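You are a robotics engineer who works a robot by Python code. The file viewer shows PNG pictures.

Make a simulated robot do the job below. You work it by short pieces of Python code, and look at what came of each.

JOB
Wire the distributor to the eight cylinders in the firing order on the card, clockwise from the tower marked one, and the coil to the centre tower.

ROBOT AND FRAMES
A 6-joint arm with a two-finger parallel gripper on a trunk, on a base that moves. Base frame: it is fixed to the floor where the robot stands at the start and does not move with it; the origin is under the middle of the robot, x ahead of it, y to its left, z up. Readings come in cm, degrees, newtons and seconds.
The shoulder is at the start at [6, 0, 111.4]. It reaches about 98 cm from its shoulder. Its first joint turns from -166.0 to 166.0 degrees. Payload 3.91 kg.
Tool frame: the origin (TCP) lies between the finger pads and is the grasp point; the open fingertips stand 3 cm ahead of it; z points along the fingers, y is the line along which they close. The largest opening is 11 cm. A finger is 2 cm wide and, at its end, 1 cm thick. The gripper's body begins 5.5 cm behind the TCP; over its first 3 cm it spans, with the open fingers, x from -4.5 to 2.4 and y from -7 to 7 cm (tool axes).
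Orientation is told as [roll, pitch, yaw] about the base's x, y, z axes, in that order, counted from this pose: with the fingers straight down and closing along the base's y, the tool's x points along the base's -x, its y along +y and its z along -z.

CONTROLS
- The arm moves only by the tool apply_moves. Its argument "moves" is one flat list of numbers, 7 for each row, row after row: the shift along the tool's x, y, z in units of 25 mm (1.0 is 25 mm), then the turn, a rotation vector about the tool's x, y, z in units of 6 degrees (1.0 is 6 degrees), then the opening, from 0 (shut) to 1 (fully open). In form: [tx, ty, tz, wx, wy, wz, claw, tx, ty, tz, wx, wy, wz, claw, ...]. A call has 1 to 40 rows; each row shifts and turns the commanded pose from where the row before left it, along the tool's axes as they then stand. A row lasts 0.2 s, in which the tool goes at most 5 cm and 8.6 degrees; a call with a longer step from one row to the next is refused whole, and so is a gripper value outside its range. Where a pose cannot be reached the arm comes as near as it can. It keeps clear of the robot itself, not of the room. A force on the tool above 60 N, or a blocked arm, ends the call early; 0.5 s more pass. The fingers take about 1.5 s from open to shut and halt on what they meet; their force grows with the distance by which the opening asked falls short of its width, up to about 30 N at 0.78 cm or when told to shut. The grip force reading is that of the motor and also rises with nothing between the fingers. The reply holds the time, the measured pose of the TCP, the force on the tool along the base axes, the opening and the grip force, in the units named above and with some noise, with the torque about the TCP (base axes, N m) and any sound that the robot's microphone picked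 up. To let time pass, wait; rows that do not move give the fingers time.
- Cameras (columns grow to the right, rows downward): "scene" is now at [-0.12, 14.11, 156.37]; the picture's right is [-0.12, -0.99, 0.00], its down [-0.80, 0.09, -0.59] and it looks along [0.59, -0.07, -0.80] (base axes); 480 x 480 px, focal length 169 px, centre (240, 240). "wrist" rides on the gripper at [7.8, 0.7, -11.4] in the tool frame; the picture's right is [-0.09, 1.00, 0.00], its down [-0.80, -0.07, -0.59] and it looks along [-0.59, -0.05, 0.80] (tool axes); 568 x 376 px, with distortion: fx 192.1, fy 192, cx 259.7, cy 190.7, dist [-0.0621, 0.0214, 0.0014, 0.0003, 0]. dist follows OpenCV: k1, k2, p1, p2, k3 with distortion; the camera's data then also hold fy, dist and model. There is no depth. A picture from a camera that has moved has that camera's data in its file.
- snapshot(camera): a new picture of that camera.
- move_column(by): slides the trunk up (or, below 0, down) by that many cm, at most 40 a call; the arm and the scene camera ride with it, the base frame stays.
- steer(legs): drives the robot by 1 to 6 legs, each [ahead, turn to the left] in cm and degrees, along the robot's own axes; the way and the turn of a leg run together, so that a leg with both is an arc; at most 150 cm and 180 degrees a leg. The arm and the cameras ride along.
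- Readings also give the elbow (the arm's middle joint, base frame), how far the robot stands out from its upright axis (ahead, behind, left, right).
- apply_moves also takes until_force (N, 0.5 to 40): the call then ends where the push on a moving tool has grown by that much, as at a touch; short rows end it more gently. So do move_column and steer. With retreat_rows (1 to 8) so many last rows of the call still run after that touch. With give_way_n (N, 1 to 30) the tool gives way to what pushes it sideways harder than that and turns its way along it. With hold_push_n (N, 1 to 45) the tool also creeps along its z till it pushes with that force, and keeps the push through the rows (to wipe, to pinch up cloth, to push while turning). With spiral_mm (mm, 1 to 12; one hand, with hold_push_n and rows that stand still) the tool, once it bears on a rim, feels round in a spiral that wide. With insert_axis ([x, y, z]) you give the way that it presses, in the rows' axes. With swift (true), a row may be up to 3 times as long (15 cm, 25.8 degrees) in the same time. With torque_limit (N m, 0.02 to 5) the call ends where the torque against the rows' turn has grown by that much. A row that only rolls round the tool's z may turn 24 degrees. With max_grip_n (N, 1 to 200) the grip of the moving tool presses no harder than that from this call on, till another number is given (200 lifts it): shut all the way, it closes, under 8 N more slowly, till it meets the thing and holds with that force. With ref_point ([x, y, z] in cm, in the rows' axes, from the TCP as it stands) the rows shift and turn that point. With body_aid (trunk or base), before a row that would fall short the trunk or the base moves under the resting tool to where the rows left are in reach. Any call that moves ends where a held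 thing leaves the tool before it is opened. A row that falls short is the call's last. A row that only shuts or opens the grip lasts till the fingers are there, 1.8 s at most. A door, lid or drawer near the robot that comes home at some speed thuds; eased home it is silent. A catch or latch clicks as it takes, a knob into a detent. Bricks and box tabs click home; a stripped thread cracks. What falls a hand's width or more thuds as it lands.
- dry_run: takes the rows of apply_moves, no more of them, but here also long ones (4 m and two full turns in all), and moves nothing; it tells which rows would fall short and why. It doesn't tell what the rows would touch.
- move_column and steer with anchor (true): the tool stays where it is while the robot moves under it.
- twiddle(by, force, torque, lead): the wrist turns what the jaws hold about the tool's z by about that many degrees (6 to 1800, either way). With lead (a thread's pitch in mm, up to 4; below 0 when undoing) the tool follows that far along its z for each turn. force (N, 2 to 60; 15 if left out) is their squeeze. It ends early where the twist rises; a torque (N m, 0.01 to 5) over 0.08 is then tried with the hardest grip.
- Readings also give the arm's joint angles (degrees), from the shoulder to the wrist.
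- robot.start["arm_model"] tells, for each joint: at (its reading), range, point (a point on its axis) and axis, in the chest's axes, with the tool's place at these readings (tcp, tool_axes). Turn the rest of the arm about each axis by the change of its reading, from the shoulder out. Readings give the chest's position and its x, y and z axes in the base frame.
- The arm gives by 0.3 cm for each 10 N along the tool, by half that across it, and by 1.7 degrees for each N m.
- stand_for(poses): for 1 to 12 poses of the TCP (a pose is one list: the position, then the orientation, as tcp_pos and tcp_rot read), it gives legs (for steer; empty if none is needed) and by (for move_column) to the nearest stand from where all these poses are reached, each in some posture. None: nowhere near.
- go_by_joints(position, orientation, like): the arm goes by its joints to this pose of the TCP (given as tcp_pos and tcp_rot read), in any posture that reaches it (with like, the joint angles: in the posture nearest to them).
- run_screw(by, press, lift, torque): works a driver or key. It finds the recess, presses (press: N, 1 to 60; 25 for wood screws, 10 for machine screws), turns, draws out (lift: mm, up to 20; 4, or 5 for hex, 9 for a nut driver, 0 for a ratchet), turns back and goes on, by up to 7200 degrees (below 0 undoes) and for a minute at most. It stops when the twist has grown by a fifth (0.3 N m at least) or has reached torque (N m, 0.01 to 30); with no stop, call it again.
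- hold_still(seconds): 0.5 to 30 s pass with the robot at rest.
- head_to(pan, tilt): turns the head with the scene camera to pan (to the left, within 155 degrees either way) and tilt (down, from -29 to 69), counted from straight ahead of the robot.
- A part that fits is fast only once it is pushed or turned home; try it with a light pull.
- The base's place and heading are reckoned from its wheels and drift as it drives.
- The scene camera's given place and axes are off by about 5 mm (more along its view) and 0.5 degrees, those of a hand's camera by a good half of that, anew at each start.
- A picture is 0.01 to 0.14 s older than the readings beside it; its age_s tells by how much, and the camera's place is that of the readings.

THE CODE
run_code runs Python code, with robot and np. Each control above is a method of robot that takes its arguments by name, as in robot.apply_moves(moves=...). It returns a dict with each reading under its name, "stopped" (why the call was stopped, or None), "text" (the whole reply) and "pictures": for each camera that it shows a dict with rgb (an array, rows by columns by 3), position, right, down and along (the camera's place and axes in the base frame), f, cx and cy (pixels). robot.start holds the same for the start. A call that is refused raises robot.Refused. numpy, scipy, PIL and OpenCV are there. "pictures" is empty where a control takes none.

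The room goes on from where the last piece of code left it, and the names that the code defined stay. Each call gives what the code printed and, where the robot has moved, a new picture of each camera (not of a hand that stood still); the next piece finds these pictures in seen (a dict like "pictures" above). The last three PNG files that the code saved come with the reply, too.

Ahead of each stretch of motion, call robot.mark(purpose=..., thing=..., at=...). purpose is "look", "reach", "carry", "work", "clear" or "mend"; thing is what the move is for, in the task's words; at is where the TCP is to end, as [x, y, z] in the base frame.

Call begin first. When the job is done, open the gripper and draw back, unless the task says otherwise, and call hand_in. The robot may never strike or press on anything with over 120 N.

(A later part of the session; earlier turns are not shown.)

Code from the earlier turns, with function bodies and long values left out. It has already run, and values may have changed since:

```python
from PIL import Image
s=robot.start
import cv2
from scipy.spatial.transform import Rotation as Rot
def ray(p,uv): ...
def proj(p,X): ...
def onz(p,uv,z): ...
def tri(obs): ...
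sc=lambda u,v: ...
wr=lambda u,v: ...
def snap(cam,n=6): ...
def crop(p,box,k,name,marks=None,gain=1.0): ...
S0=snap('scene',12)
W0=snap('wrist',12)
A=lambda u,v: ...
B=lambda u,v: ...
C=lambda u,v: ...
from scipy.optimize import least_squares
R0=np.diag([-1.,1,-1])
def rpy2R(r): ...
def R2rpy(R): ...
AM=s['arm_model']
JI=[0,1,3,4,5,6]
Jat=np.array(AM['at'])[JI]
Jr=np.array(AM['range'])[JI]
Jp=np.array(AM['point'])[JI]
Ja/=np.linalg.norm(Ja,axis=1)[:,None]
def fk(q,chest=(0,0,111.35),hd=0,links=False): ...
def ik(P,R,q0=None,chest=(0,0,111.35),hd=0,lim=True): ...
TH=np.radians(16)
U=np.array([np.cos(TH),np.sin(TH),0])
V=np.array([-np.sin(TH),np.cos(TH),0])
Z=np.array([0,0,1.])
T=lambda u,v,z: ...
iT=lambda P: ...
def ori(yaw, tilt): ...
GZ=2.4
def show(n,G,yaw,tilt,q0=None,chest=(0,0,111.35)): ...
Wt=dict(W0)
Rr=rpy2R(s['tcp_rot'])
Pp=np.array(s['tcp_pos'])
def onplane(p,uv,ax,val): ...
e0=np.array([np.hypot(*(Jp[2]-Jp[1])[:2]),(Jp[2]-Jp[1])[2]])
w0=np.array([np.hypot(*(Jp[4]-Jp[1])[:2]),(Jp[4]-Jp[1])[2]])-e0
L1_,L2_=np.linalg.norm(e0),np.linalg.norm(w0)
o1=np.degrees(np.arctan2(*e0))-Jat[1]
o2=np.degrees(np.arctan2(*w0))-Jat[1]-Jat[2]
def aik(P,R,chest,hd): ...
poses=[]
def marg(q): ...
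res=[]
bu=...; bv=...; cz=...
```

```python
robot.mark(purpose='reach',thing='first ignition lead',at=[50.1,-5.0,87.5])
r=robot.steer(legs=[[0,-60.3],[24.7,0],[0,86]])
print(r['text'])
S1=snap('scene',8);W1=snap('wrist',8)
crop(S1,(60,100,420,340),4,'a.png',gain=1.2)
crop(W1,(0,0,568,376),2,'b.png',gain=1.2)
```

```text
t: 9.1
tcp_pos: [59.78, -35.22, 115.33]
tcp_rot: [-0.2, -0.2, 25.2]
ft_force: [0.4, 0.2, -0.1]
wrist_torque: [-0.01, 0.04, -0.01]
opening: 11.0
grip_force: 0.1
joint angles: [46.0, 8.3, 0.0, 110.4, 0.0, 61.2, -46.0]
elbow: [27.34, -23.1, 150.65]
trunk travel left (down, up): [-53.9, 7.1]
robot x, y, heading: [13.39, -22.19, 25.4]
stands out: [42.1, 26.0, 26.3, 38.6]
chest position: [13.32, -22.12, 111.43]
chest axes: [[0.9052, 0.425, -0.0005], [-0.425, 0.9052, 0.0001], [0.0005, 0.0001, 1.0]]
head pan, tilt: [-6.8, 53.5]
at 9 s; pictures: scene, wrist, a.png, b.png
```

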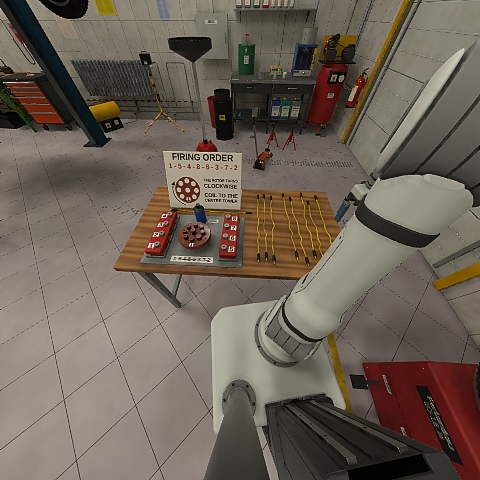

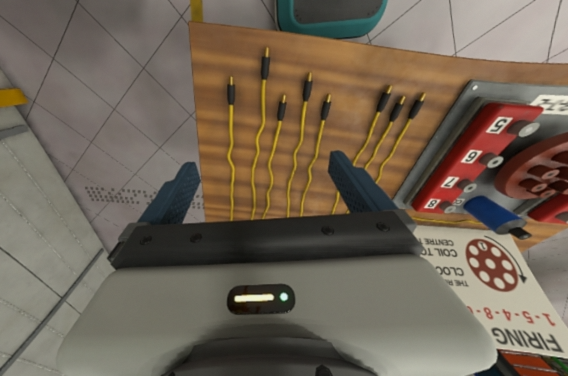

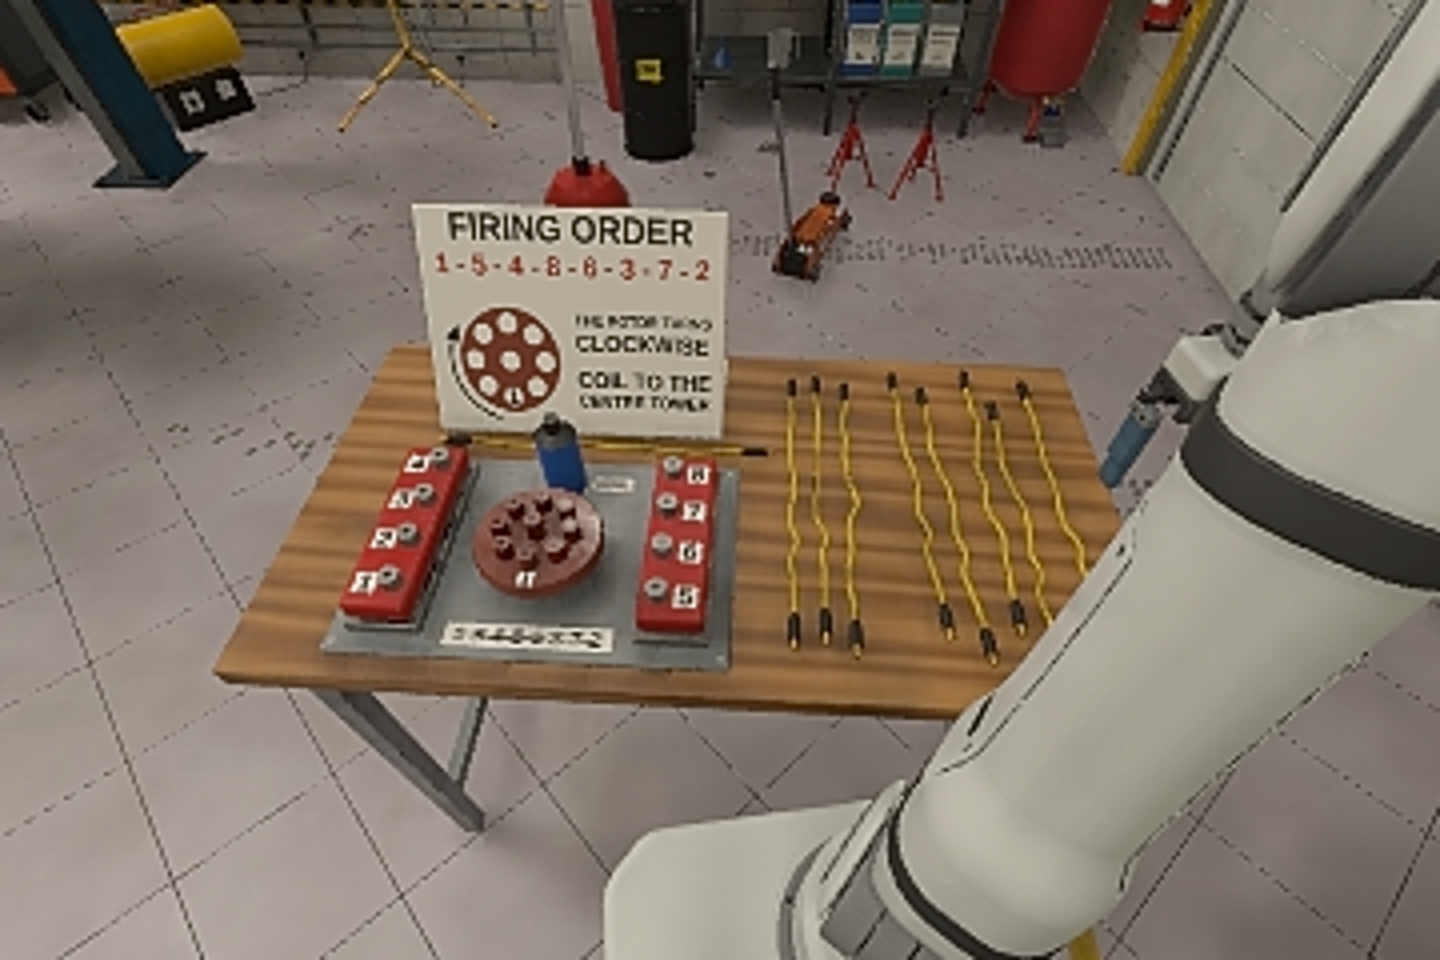

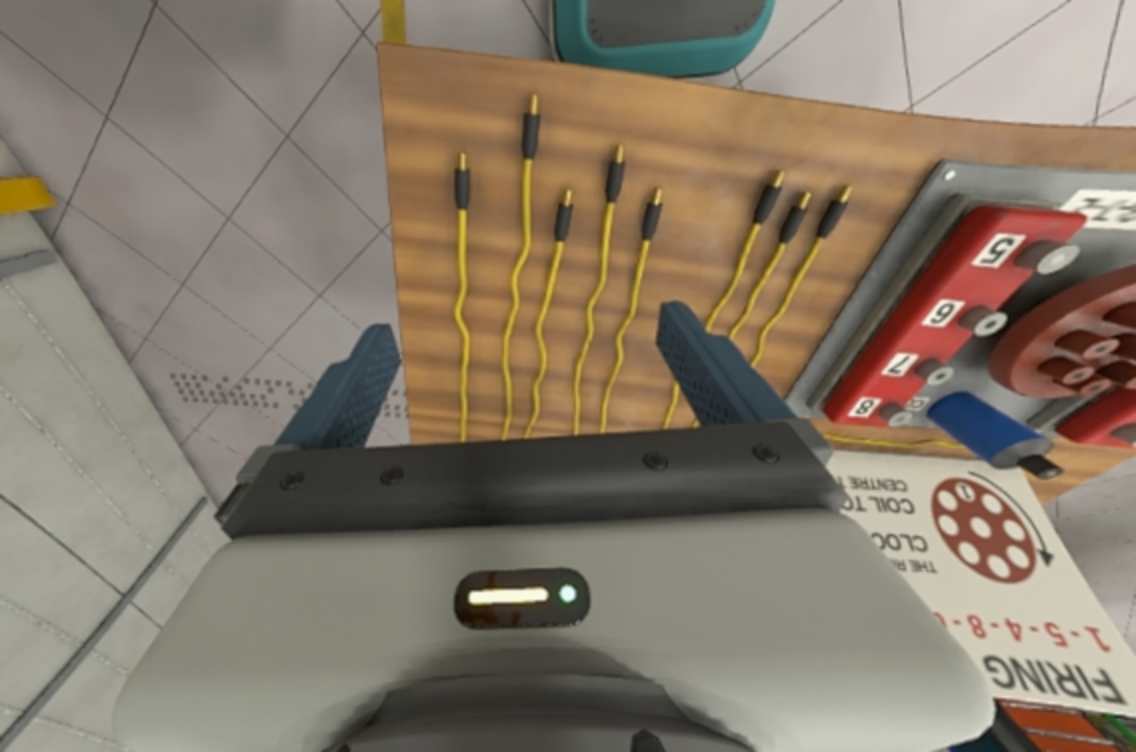

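```python
def camtool(W,r):
    R=rpy2R(r['tcp_rot']);P=np.array(r['tcp_pos'])
    return R.T@(W['position']-P),R.T@np.stack([W['right'],W['down'],W['along']],1)
np.set_printoptions(precision=3)
print(camtool(W0,s));print(camtool(W1,r));print(camtool(seen['wrist'],r))
for i in range(3): print(robot.snapshot(camera='wrist')['pictures']['wrist']['position'])
np.set_printoptions(precision=2)
a=lambda u,v:(60+u/4,100+v/4);b=lambda u,v:(u/2,v/2)
for n,p,q in[('L1',(795,628),(832,219)),('L2',(826,623),(793,225)),('L3',(855,635),(768,204)),('L4',(947,618),(651,221)),('L5',(988,642),(615,182)),('L6',(1017,614),(564,222)),
  ('c5',(656,588),(1057,260)),('c6',(662,543),(990,325)),('c7',(666,503),(940,376)),('c8',(672,465),(902,418)),('coil',(550,416),(1050,474)),('bolt',(720,659),(950,175))]:
    X,e=tri([(S1,a(*p)),(W1,b(*q))]);print(n,X,iT(X),e)
crop(S1,(135,195,260,272),11,'a.png',gain=1.3)
crop(W1,(400,70,568,260),6,'b.png',gain=1.3)
```

```text
(array([  7.9  ,   0.72 , -11.451]), array([[-0.087, -0.802, -0.591],
       [ 0.996, -0.071, -0.051],
       [-0.002, -0.594,  0.805]]))
(array([  7.961,   0.829, -11.631]), array([[-0.091, -0.802, -0.59 ],
       [ 0.996, -0.074, -0.053],
       [-0.001, -0.593,  0.805]]))
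(array([  7.961,   0.829, -11.631]), array([[-0.091, -0.802, -0.59 ],
       [ 0.996, -0.074, -0.053],
       [-0.001, -0.593,  0.805]]))
[ 52.17 -37.84 126.93]
[ 52.17 -37.84 126.93]
[ 52.17 -37.84 126.93]
L1 [49.69 -4.65 86.24] [ 46.48 -18.16  86.24] [0.17, 0.17]
L2 [51.63 -8.   86.15] [ 47.42 -21.92  86.15] [0.2, 0.2]
L3 [ 51.01 -11.73  86.08] [ 45.8  -25.34  86.08] [0.08, 0.08]
L4 [ 56.82 -21.91  86.05] [ 48.58 -36.72  86.05] [0.0, 0.0]
L5 [ 54.92 -27.02  86.03] [ 45.35 -41.11  86.03] [0.1, 0.1]
L6 [ 60.18 -30.09  85.81] [ 49.55 -45.51  85.81] [0.12, 0.12]
c5 [45.81 11.19 93.16] [47.12 -1.87 93.16] [0.34, 0.34]
c6 [52.11 12.91 93.1 ] [53.65 -1.95 93.1 ] [0.36, 0.36]
c7 [58.41 14.83 92.83] [60.23 -1.84 92.83] [0.39, 0.39]
c8 [64.54 16.32 93.04] [66.53 -2.1  93.04] [0.32, 0.32]
coil [63.17 32.1  98.09] [69.57 13.44 98.09] [0.3, 0.3]
bolt [42.67  2.5  86.61] [41.71 -9.36 86.61] [0.15, 0.15]
at 9 s; pictures: a.png, b.png
```

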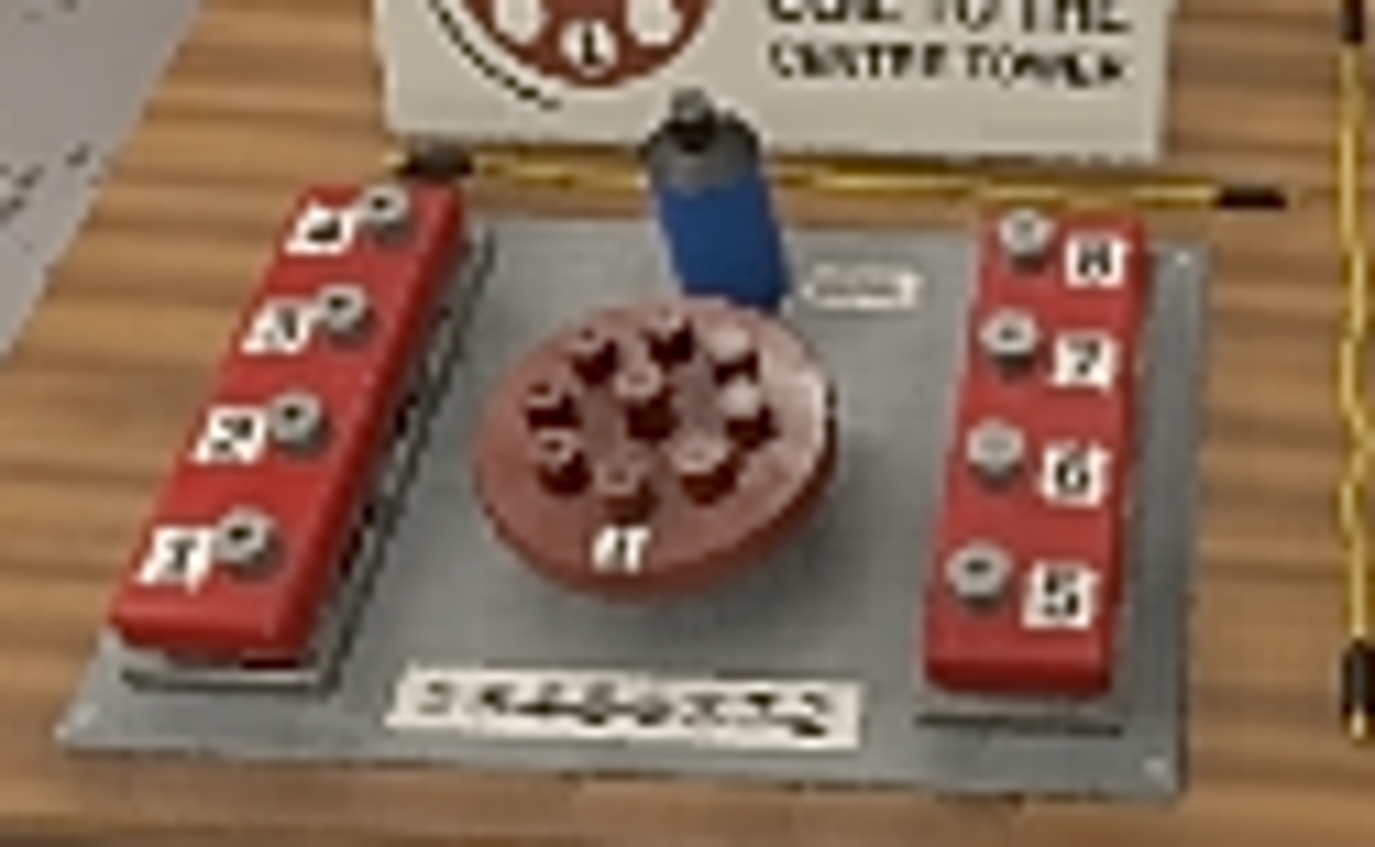

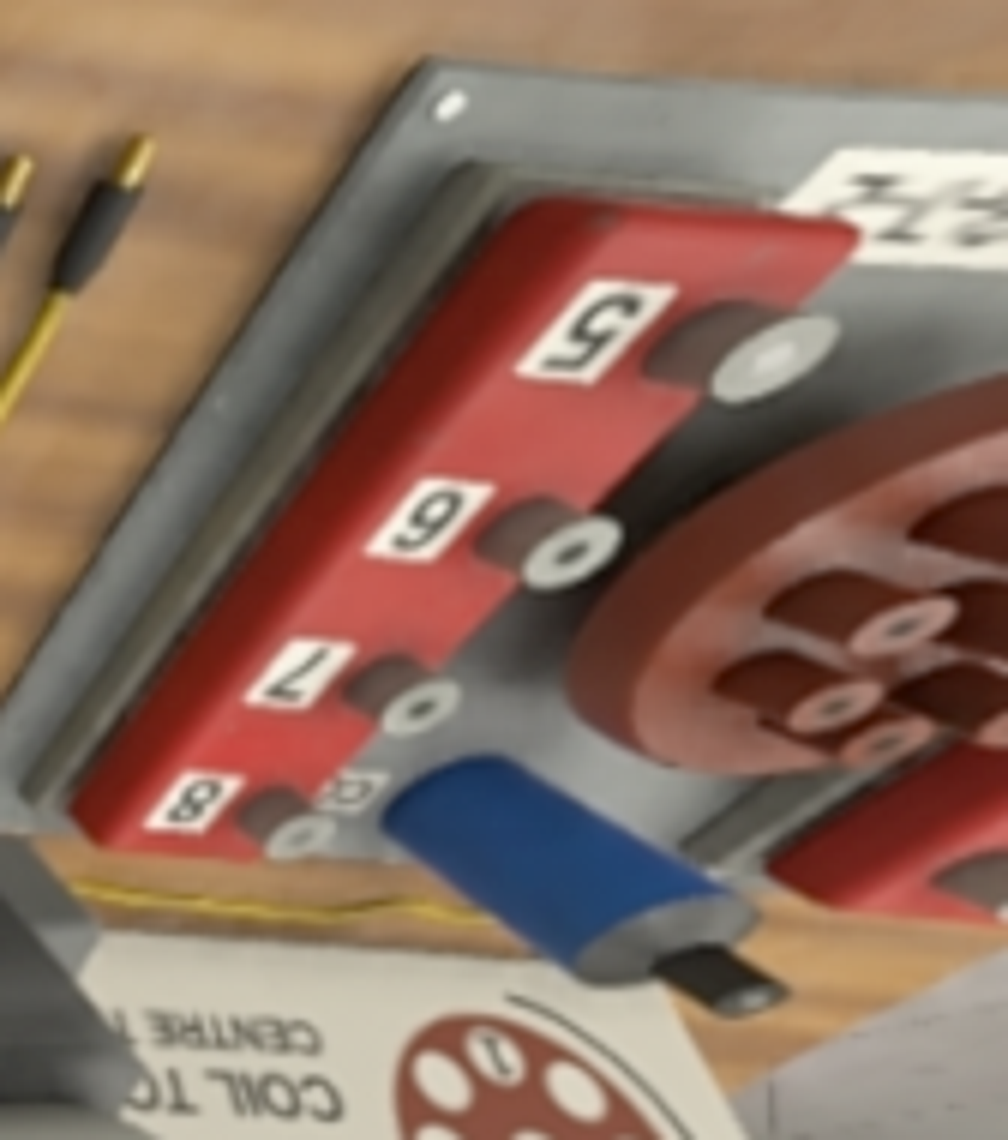

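```python
from scipy.interpolate import CubicSpline,PchipInterpolator
LOG=[];ST={'r':r,'op':1.0,'P':np.array(r['tcp_pos']),'R':rpy2R(r['tcp_rot'])}
CH=np.array([13.32,-22.12,111.43]);HD=25.15
def ori3(yaw,tilt,roll=0):
    return Rot.from_euler('ZXY',[yaw,roll,-tilt],degrees=True).as_matrix()@R0
def ytr(R,near=None):
    y,ro,t=Rot.from_matrix(R@R0.T).as_euler('ZXY',degrees=True)
    if near is not None: y=y+360*round((near-y)/360)
    return np.array([y,-t,ro])
def meas(r=None):
    r=r or ST['r'];return np.array(r['tcp_pos']),rpy2R(r['tcp_rot'])
def plan(wps,ref=(0,0,0),v=3.5,w=8.0,start=None,ease=True,vend=None,oprange=(0,1)):
    """wps: (pos of ref point, (yaw,tilt,roll), opening cm or None). Smooth rows."""
    ref=np.array(ref,float);P0,Rs=start or (ST['P'],ST['R'])
    pts=[P0+Rs@ref]+[np.array(x[0],float) for x in wps]
    an=[np.array(list(x[1])+[0]*(3-len(x[1])),float) for x in wps];an=[ytr(Rs,ST.get('yaw',an[0][0]))]+an
    ops=[ST['op']]
    for x in wps: ops.append(ops[-1] if len(x)<3 or x[2] is None else x[2]/11)
    pts=np.array(pts);an=np.array(an)
    d=[max(np.linalg.norm(pts[i+1]-pts[i])/v,Rot.from_matrix(ori3(*an[i]).T@ori3(*an[i+1])).magnitude()*57.3/w,np.abs(an[i+1]-an[i]).max()/w,.05) for i in range(len(wps))]
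    t=np.r_[0,np.cumsum(d)]
    fp=PchipInterpolator(t,pts);fa=PchipInterpolator(t,an)
    ss=np.linspace(0,t[-1],400);Rr=np.array([ori3(*x) for x in fa(ss)]);Pr=fp(ss);Pt=Pr-Rr@ref
    dr=Rot.from_matrix(np.einsum('nji,njk->nik',Rr[:-1],Rr[1:])).magnitude()*57.3
    c=np.r_[0,np.cumsum(np.maximum(np.maximum(np.linalg.norm(np.diff(Pt,axis=0),axis=1)/v,dr/w),1e-9))]
    if ease and c[-1]>1.5:
        n=int(np.ceil(c[-1]+1.5-1e-6));wt=np.ones(n);wt[0]=.5;wt[-1]=.33
        if n>2: wt[-2]=.67
    else: n=max(1,int(np.ceil(c[-1]-1e-6)));wt=np.ones(n)
    sv=np.interp(np.cumsum(wt)/wt.sum()*c[-1],c,ss)
    rows=[];ps=[];P,R=P0,Rs
    for x in sv:
        Rn=ori3(*fa(x));Pn=fp(x)-Rn@ref
        rows.append(np.r_[R.T@(Pn-P)/2.5,np.degrees(Rot.from_matrix(R.T@Rn).as_rotvec())/6,np.clip(np.interp(x,t,ops),0,1)])
        P,R=Pn,Rn;ps.append((P,R))
    return dict(rows=np.array(rows),ps=ps,yaw=an[-1][0])
def check(pl,dry=True):
    qs=[aik(P,R,CH,HD) for P,R in pl['ps']]
    if any(q is None for q in qs): print('UNREACH',[i for i,q in enumerate(qs) if q is None])
    qs=np.array([q for q in qs if q is not None])
    print(len(pl['rows']),'rows; q min',qs.min(0).round(0),'max',qs.max(0).round(0),'maxstep',np.abs(np.diff(qs,axis=0)).max(0).round(0) if len(qs)>1 else '')
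    if dry: print(robot.dry_run(moves=pl['rows'][:40].ravel().tolist())['text'])
def brief(r):
    P,R=meas(r)
    print('t',r['t'],'tcp',P,'uvz',iT(P),'ytr',ytr(R).round(1),'F',r['ft_force'],'Tq',r['wrist_torque'],'op',r['opening'],'grip',r['grip_force'],'stop',r['stopped'])
    ex=[l for l in r['text'].split('\n') if l.split(':')[0] not in('t','tcp_pos','tcp_rot','ft_force','wrist_torque','opening','grip_force','joint angles','elbow','trunk travel left (down, up)','robot x, y, heading','stands out','chest position','chest axes','head pan, tilt')]
    if ex: print('  ',ex)
def run(pl,**kw):
    rows=pl['rows']
    for i in range(0,len(rows),40):
        r=robot.apply_moves(moves=rows[i:i+40].ravel().tolist(),**kw);LOG.append(r);ST['r']=r
        if r['stopped']: break
    ST['op']=rows[-1][6];ST['yaw']=pl['yaw']
    if r['stopped'] or 'hold_push_n' in kw or 'give_way_n' in kw: ST['P'],ST['R']=meas(r)
    else: ST['P'],ST['R']=pl['ps'][-1]
    brief(r);P,R=meas(r)
    print('   err',P-ST['P'],np.degrees(Rot.from_matrix(R@ST['R'].T).as_rotvec()),'q',r['joint angles'])
    return r
G0=np.array([-0.5,0,2.5])
robot.mark(purpose='reach',thing='first ignition lead, near plug',at=[51.0,-4.3,88.0])
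pl=plan([(T(46.7,-18.2,113.5),(16,-45),3.0)],ref=G0,v=4)
check(pl)
```

```text
10 rows; q min [  3.   7. 103.  -7.  63. -42.] max [ 43.  20. 112.   5. 101.   6.] maxstep [6. 3. 2. 3. 5. 8.]
every row is in reach
at 9 s; pictures: scene, wrist
```

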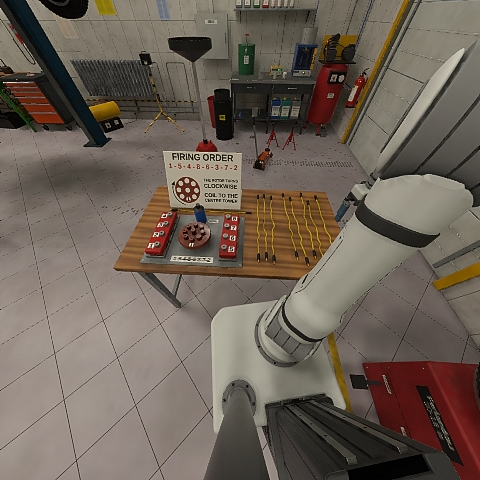

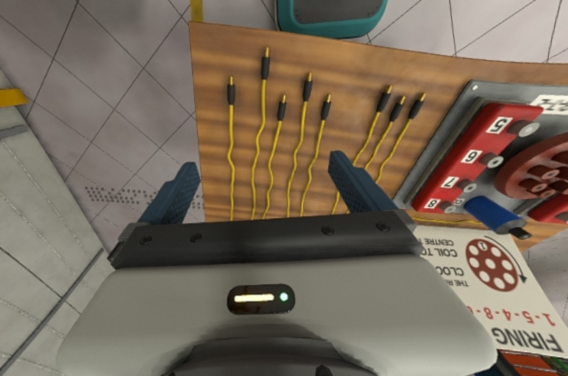

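```python
VIEWS=[]
def look(n=5,scene=True):
    W=snap('wrist',n);S=snap('scene',n) if scene else None
    VIEWS.append(dict(W=W,S=S,r=ST['r'],P=ST['P'].copy(),R=ST['R'].copy()));print('view',len(VIEWS)-1)
    return W,S
r=run(pl);W,S=look()
np.set_printoptions(precision=3);print(camtool(W,r));np.set_printoptions(precision=2)
crop(W,(0,0,568,376),2,'a.png',gain=1.2)
crop(S,(120,120,360,300),5,'b.png',gain=1.2)
```

```text
t 11.5 tcp [ 51.05  -4.12 115.86] uvz [ 47.94 -18.03 115.86] ytr [ 16.3 -45.   -0.1] F [-0.3, 0.3, 0.2] Tq [0.0, 0.02, -0.01] op 3.06 grip 0.1 stop None
   ["joints allow a turn about the tool's z of: [160.0, -170.0]"]
   err [-0.22  0.11  0.24] [-0.07 -0.02  0.27] q [2.4, 20.1, 0.0, 103.4, 4.7, 101.3, 5.6]
view 0
(array([  7.859,   0.72 , -11.404]), array([[-0.089, -0.801, -0.592],
       [ 0.996, -0.071, -0.053],
       [ 0.001, -0.594,  0.804]]))
at 11 s; pictures: scene, wrist, a.png, b.png
```

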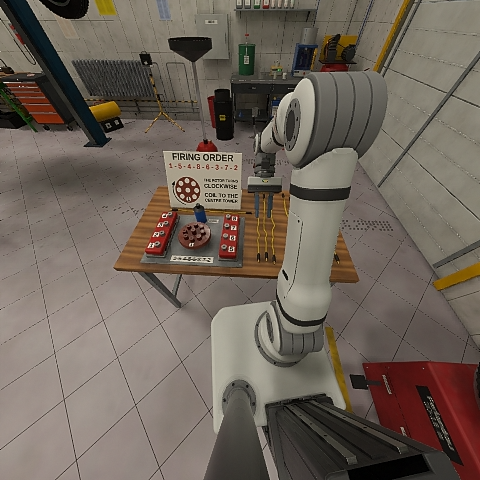

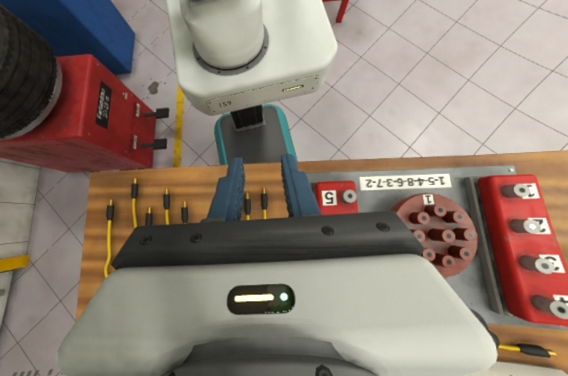

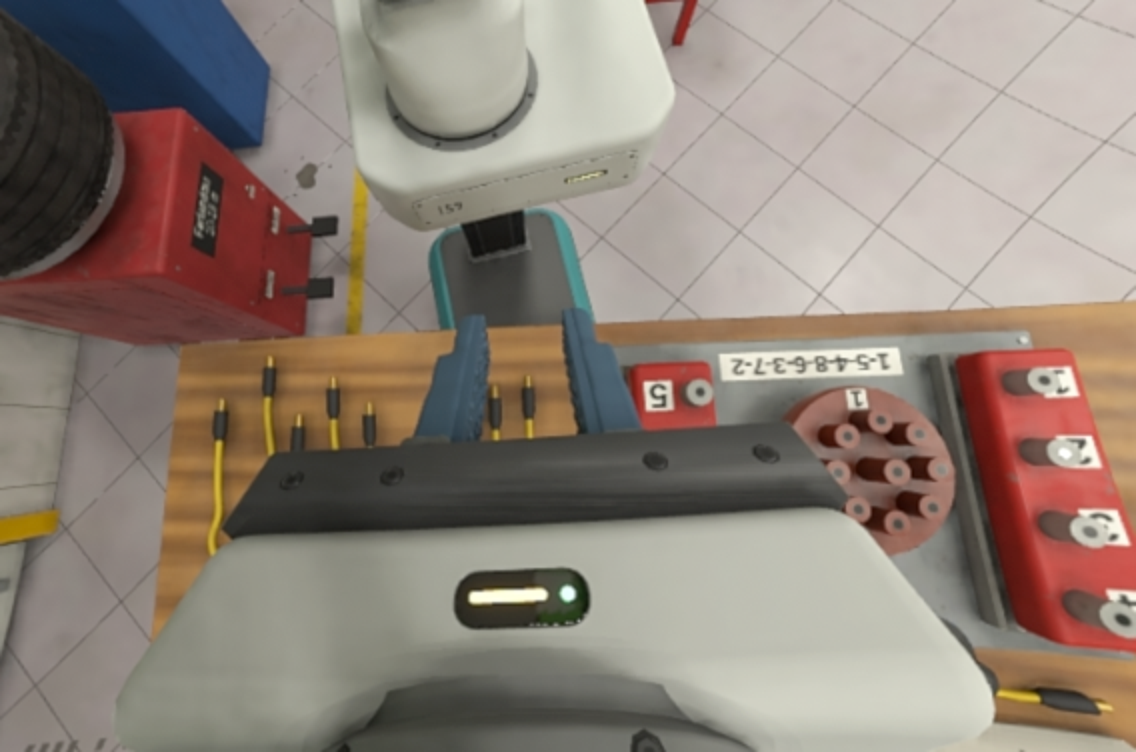

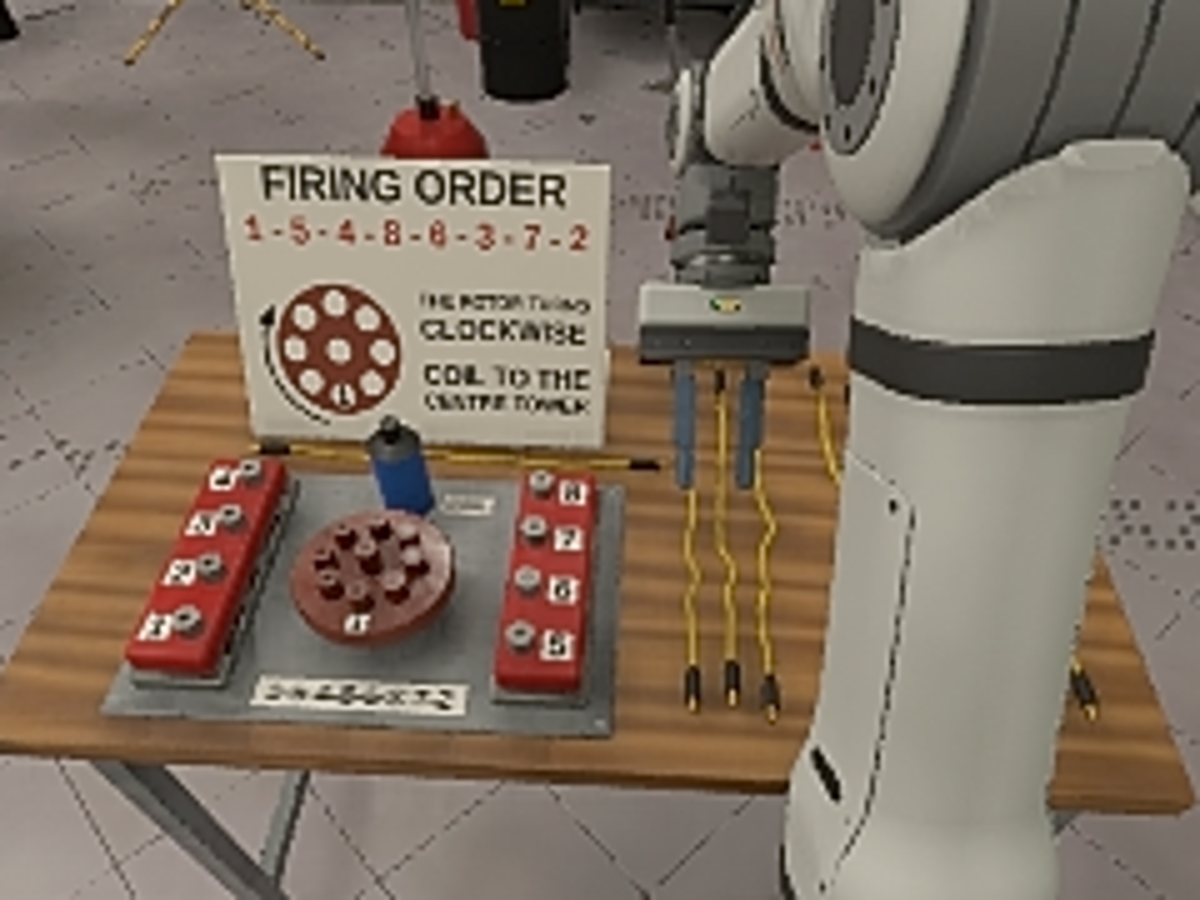

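```python
r=robot.move_column(by=-22);LOG.append(r);ST['r']=r;print(r['text'])
ST['P']=ST['P']+[0,0,-22]
CH=np.array(r['chest position'])
W,S=look()
np.set_printoptions(precision=3);print(camtool(W,r));np.set_printoptions(precision=2)
crop(W,(190,110,350,230),8,'a.png',gain=1.3)
crop(S,(100,90,340,270),5,'b.png',gain=1.2)
crop(VIEWS[0]['W'],(330,160,568,376),5,'c.png',gain=1.2)
```

```text
t: 14.7
tcp_pos: [51.15, -4.12, 93.86]
tcp_rot: [0.1, 45.0, 16.2]
ft_force: [-0.9, -0.8, -0.7]
wrist_torque: [-0.03, 0.0, -0.02]
opening: 3.06
grip_force: 0.0
joint angles: [2.3, 20.3, 0.0, 103.4, 4.8, 101.1, 5.6]
elbow: [35.04, -12.76, 125.84]
trunk travel left (down, up): [-31.9, 29.1]
robot x, y, heading: [13.39, -22.2, 25.4]
stands out: [62.1, 26.0, 26.3, 26.3]
chest position: [13.12, -22.13, 89.56]
chest axes: [[0.9049, 0.4256, -0.0002], [-0.4256, 0.9049, 0.0], [0.0001, 0.0001, 1.0]]
head pan, tilt: [-6.8, 53.5]
view 1
(array([  8.032,   0.897, -11.468]), array([[-0.088, -0.801, -0.593],
       [ 0.996, -0.069, -0.054],
       [ 0.002, -0.595,  0.804]]))
at 15 s; pictures: scene, wrist, a.png, b.png, c.png
```

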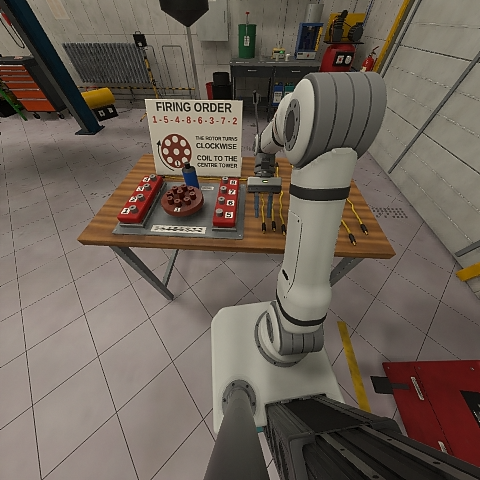

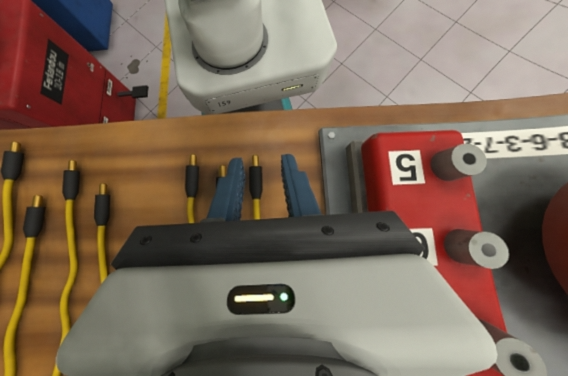

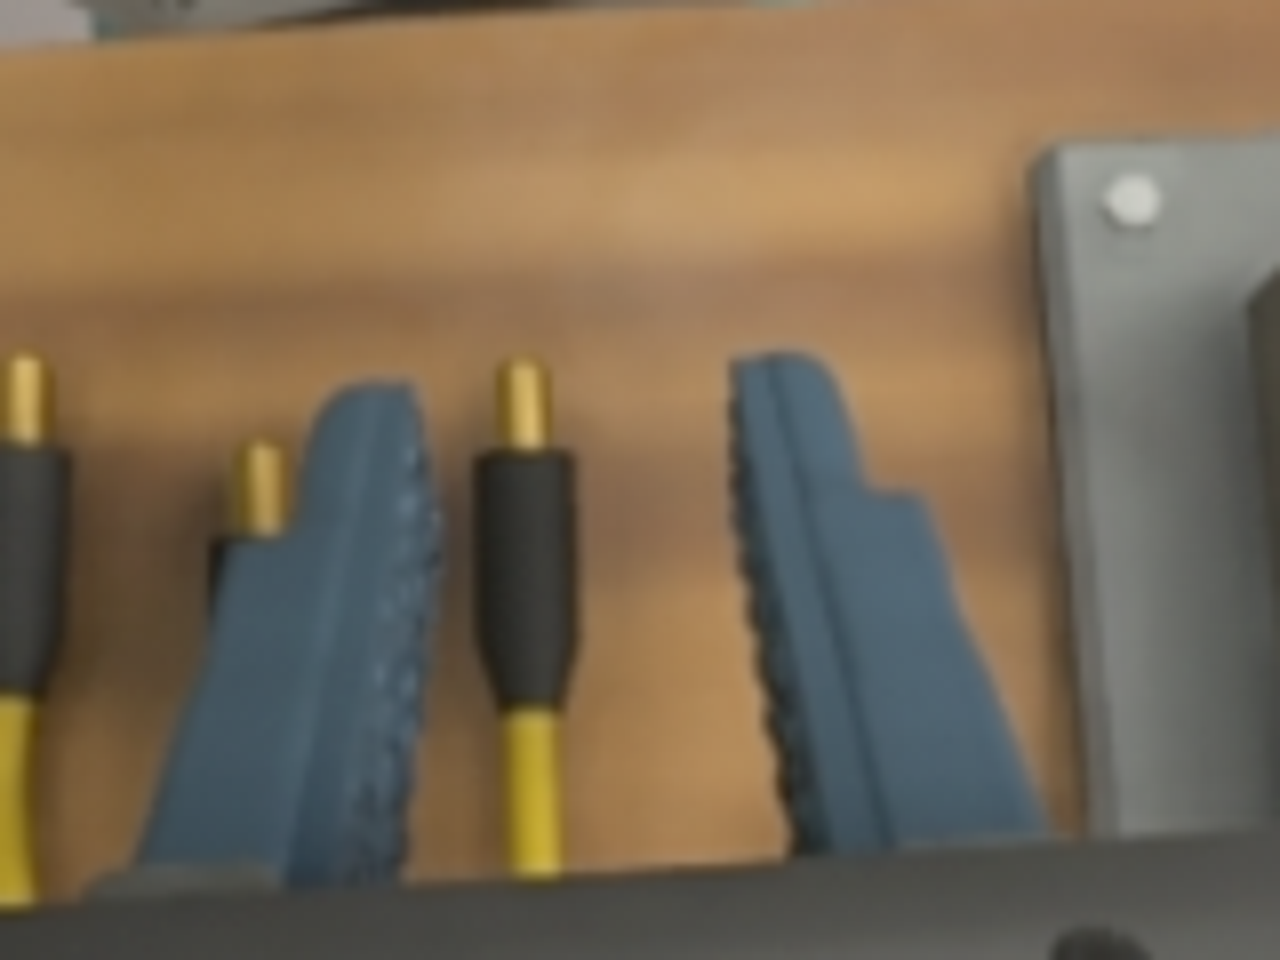

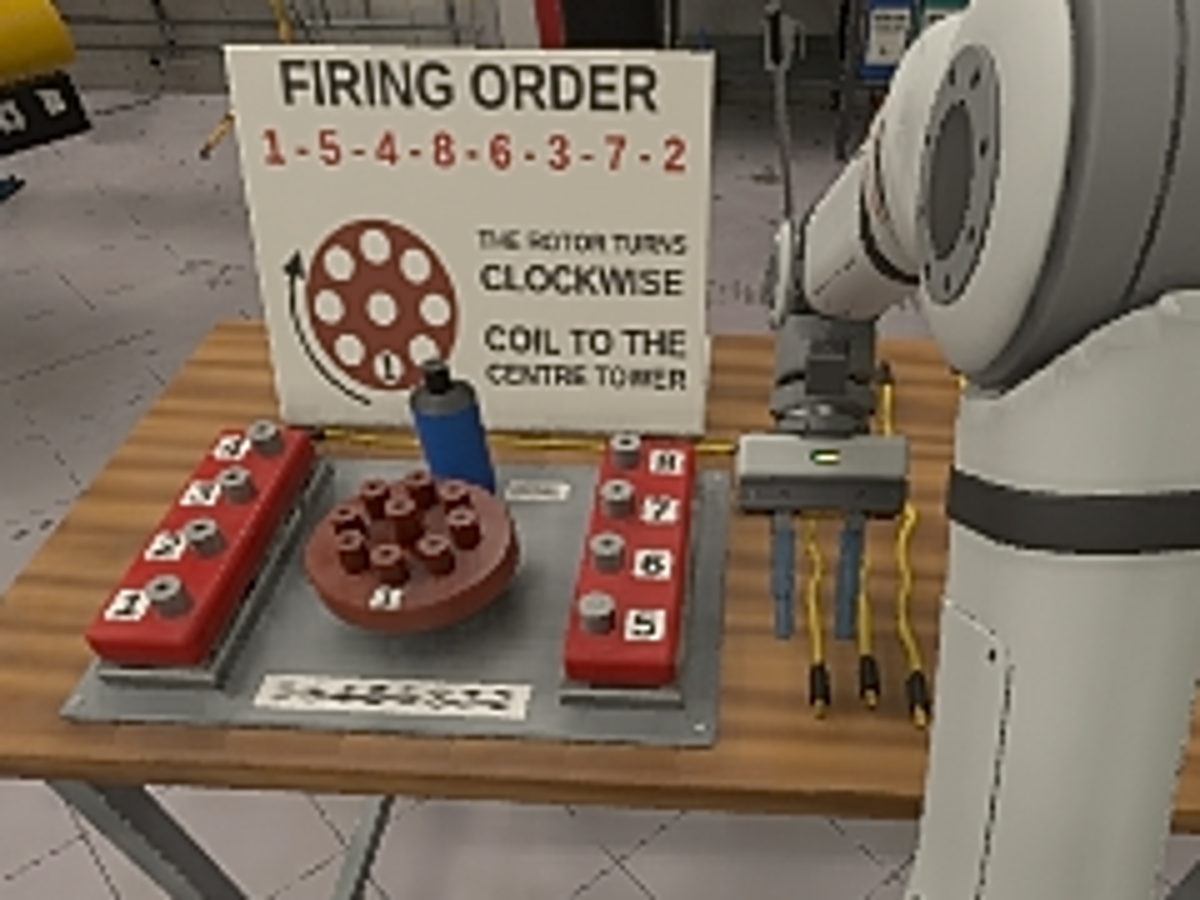

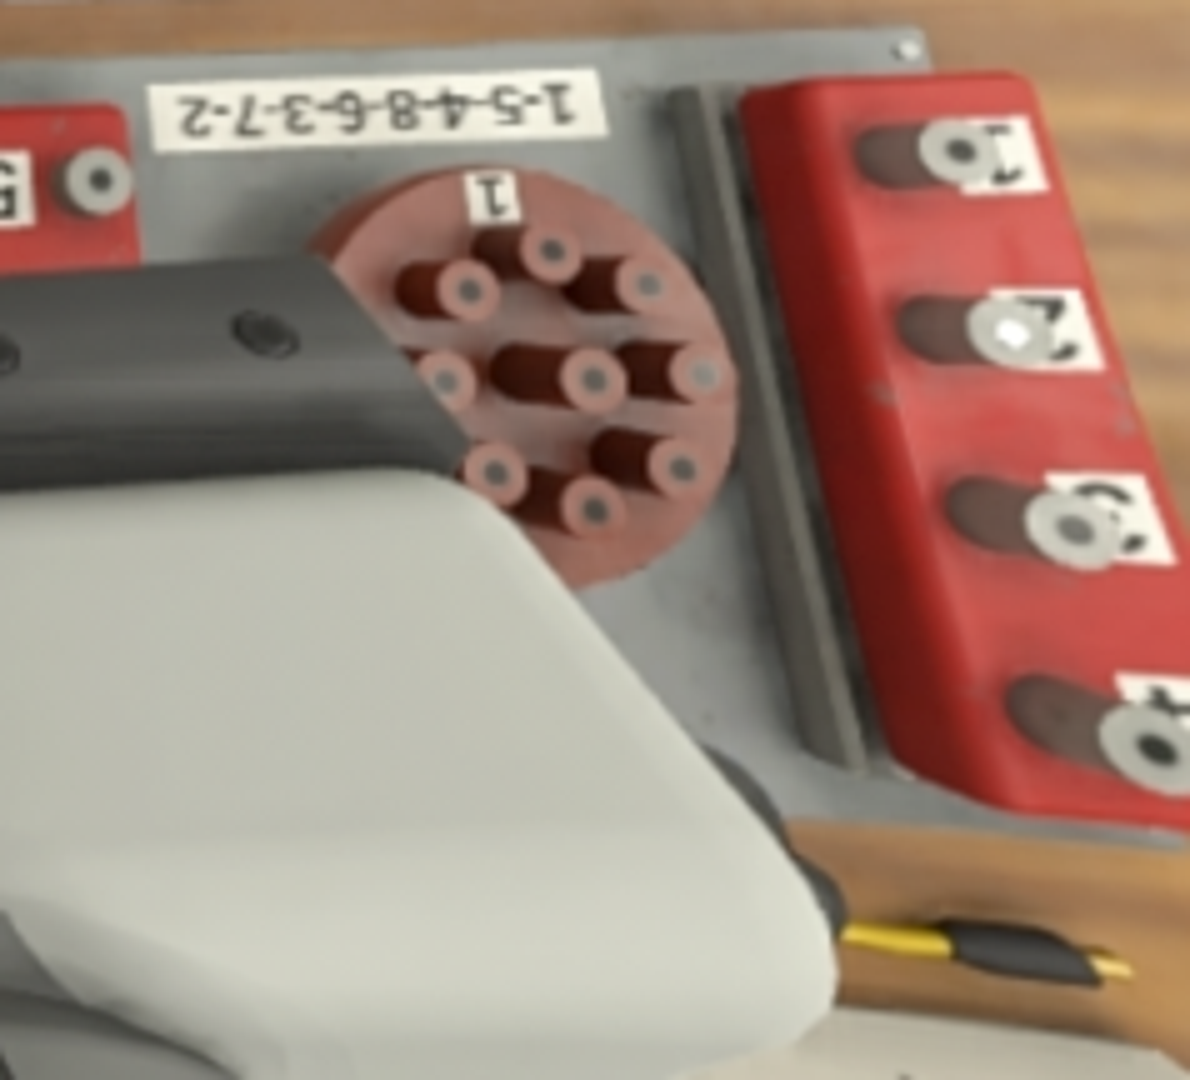

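```python
crop(VIEWS[1]['W'],(420,130,568,376),5,'a.png',gain=1.2)
crop(VIEWS[1]['S'],(110,155,250,245),10,'b.png',gain=1.3)
im=Image.new('RGB',(1440,1080))
for i,(p,box) in enumerate([(W1,(165,145,225,205)),(W1,(310,140,370,200)),(VIEWS[0]['W'],(220,150,280,210)),(VIEWS[0]['W'],(260,150,320,210))]):
    crop(p,box,9,'t.png',gain=1.8);im.paste(Image.open('t.png'),((i%2)*720,(i//2)*540))
im.save('c.png')
import os;os.remove('t.png')
```

```text
at 15 s; pictures: a.png, b.png, c.png
```

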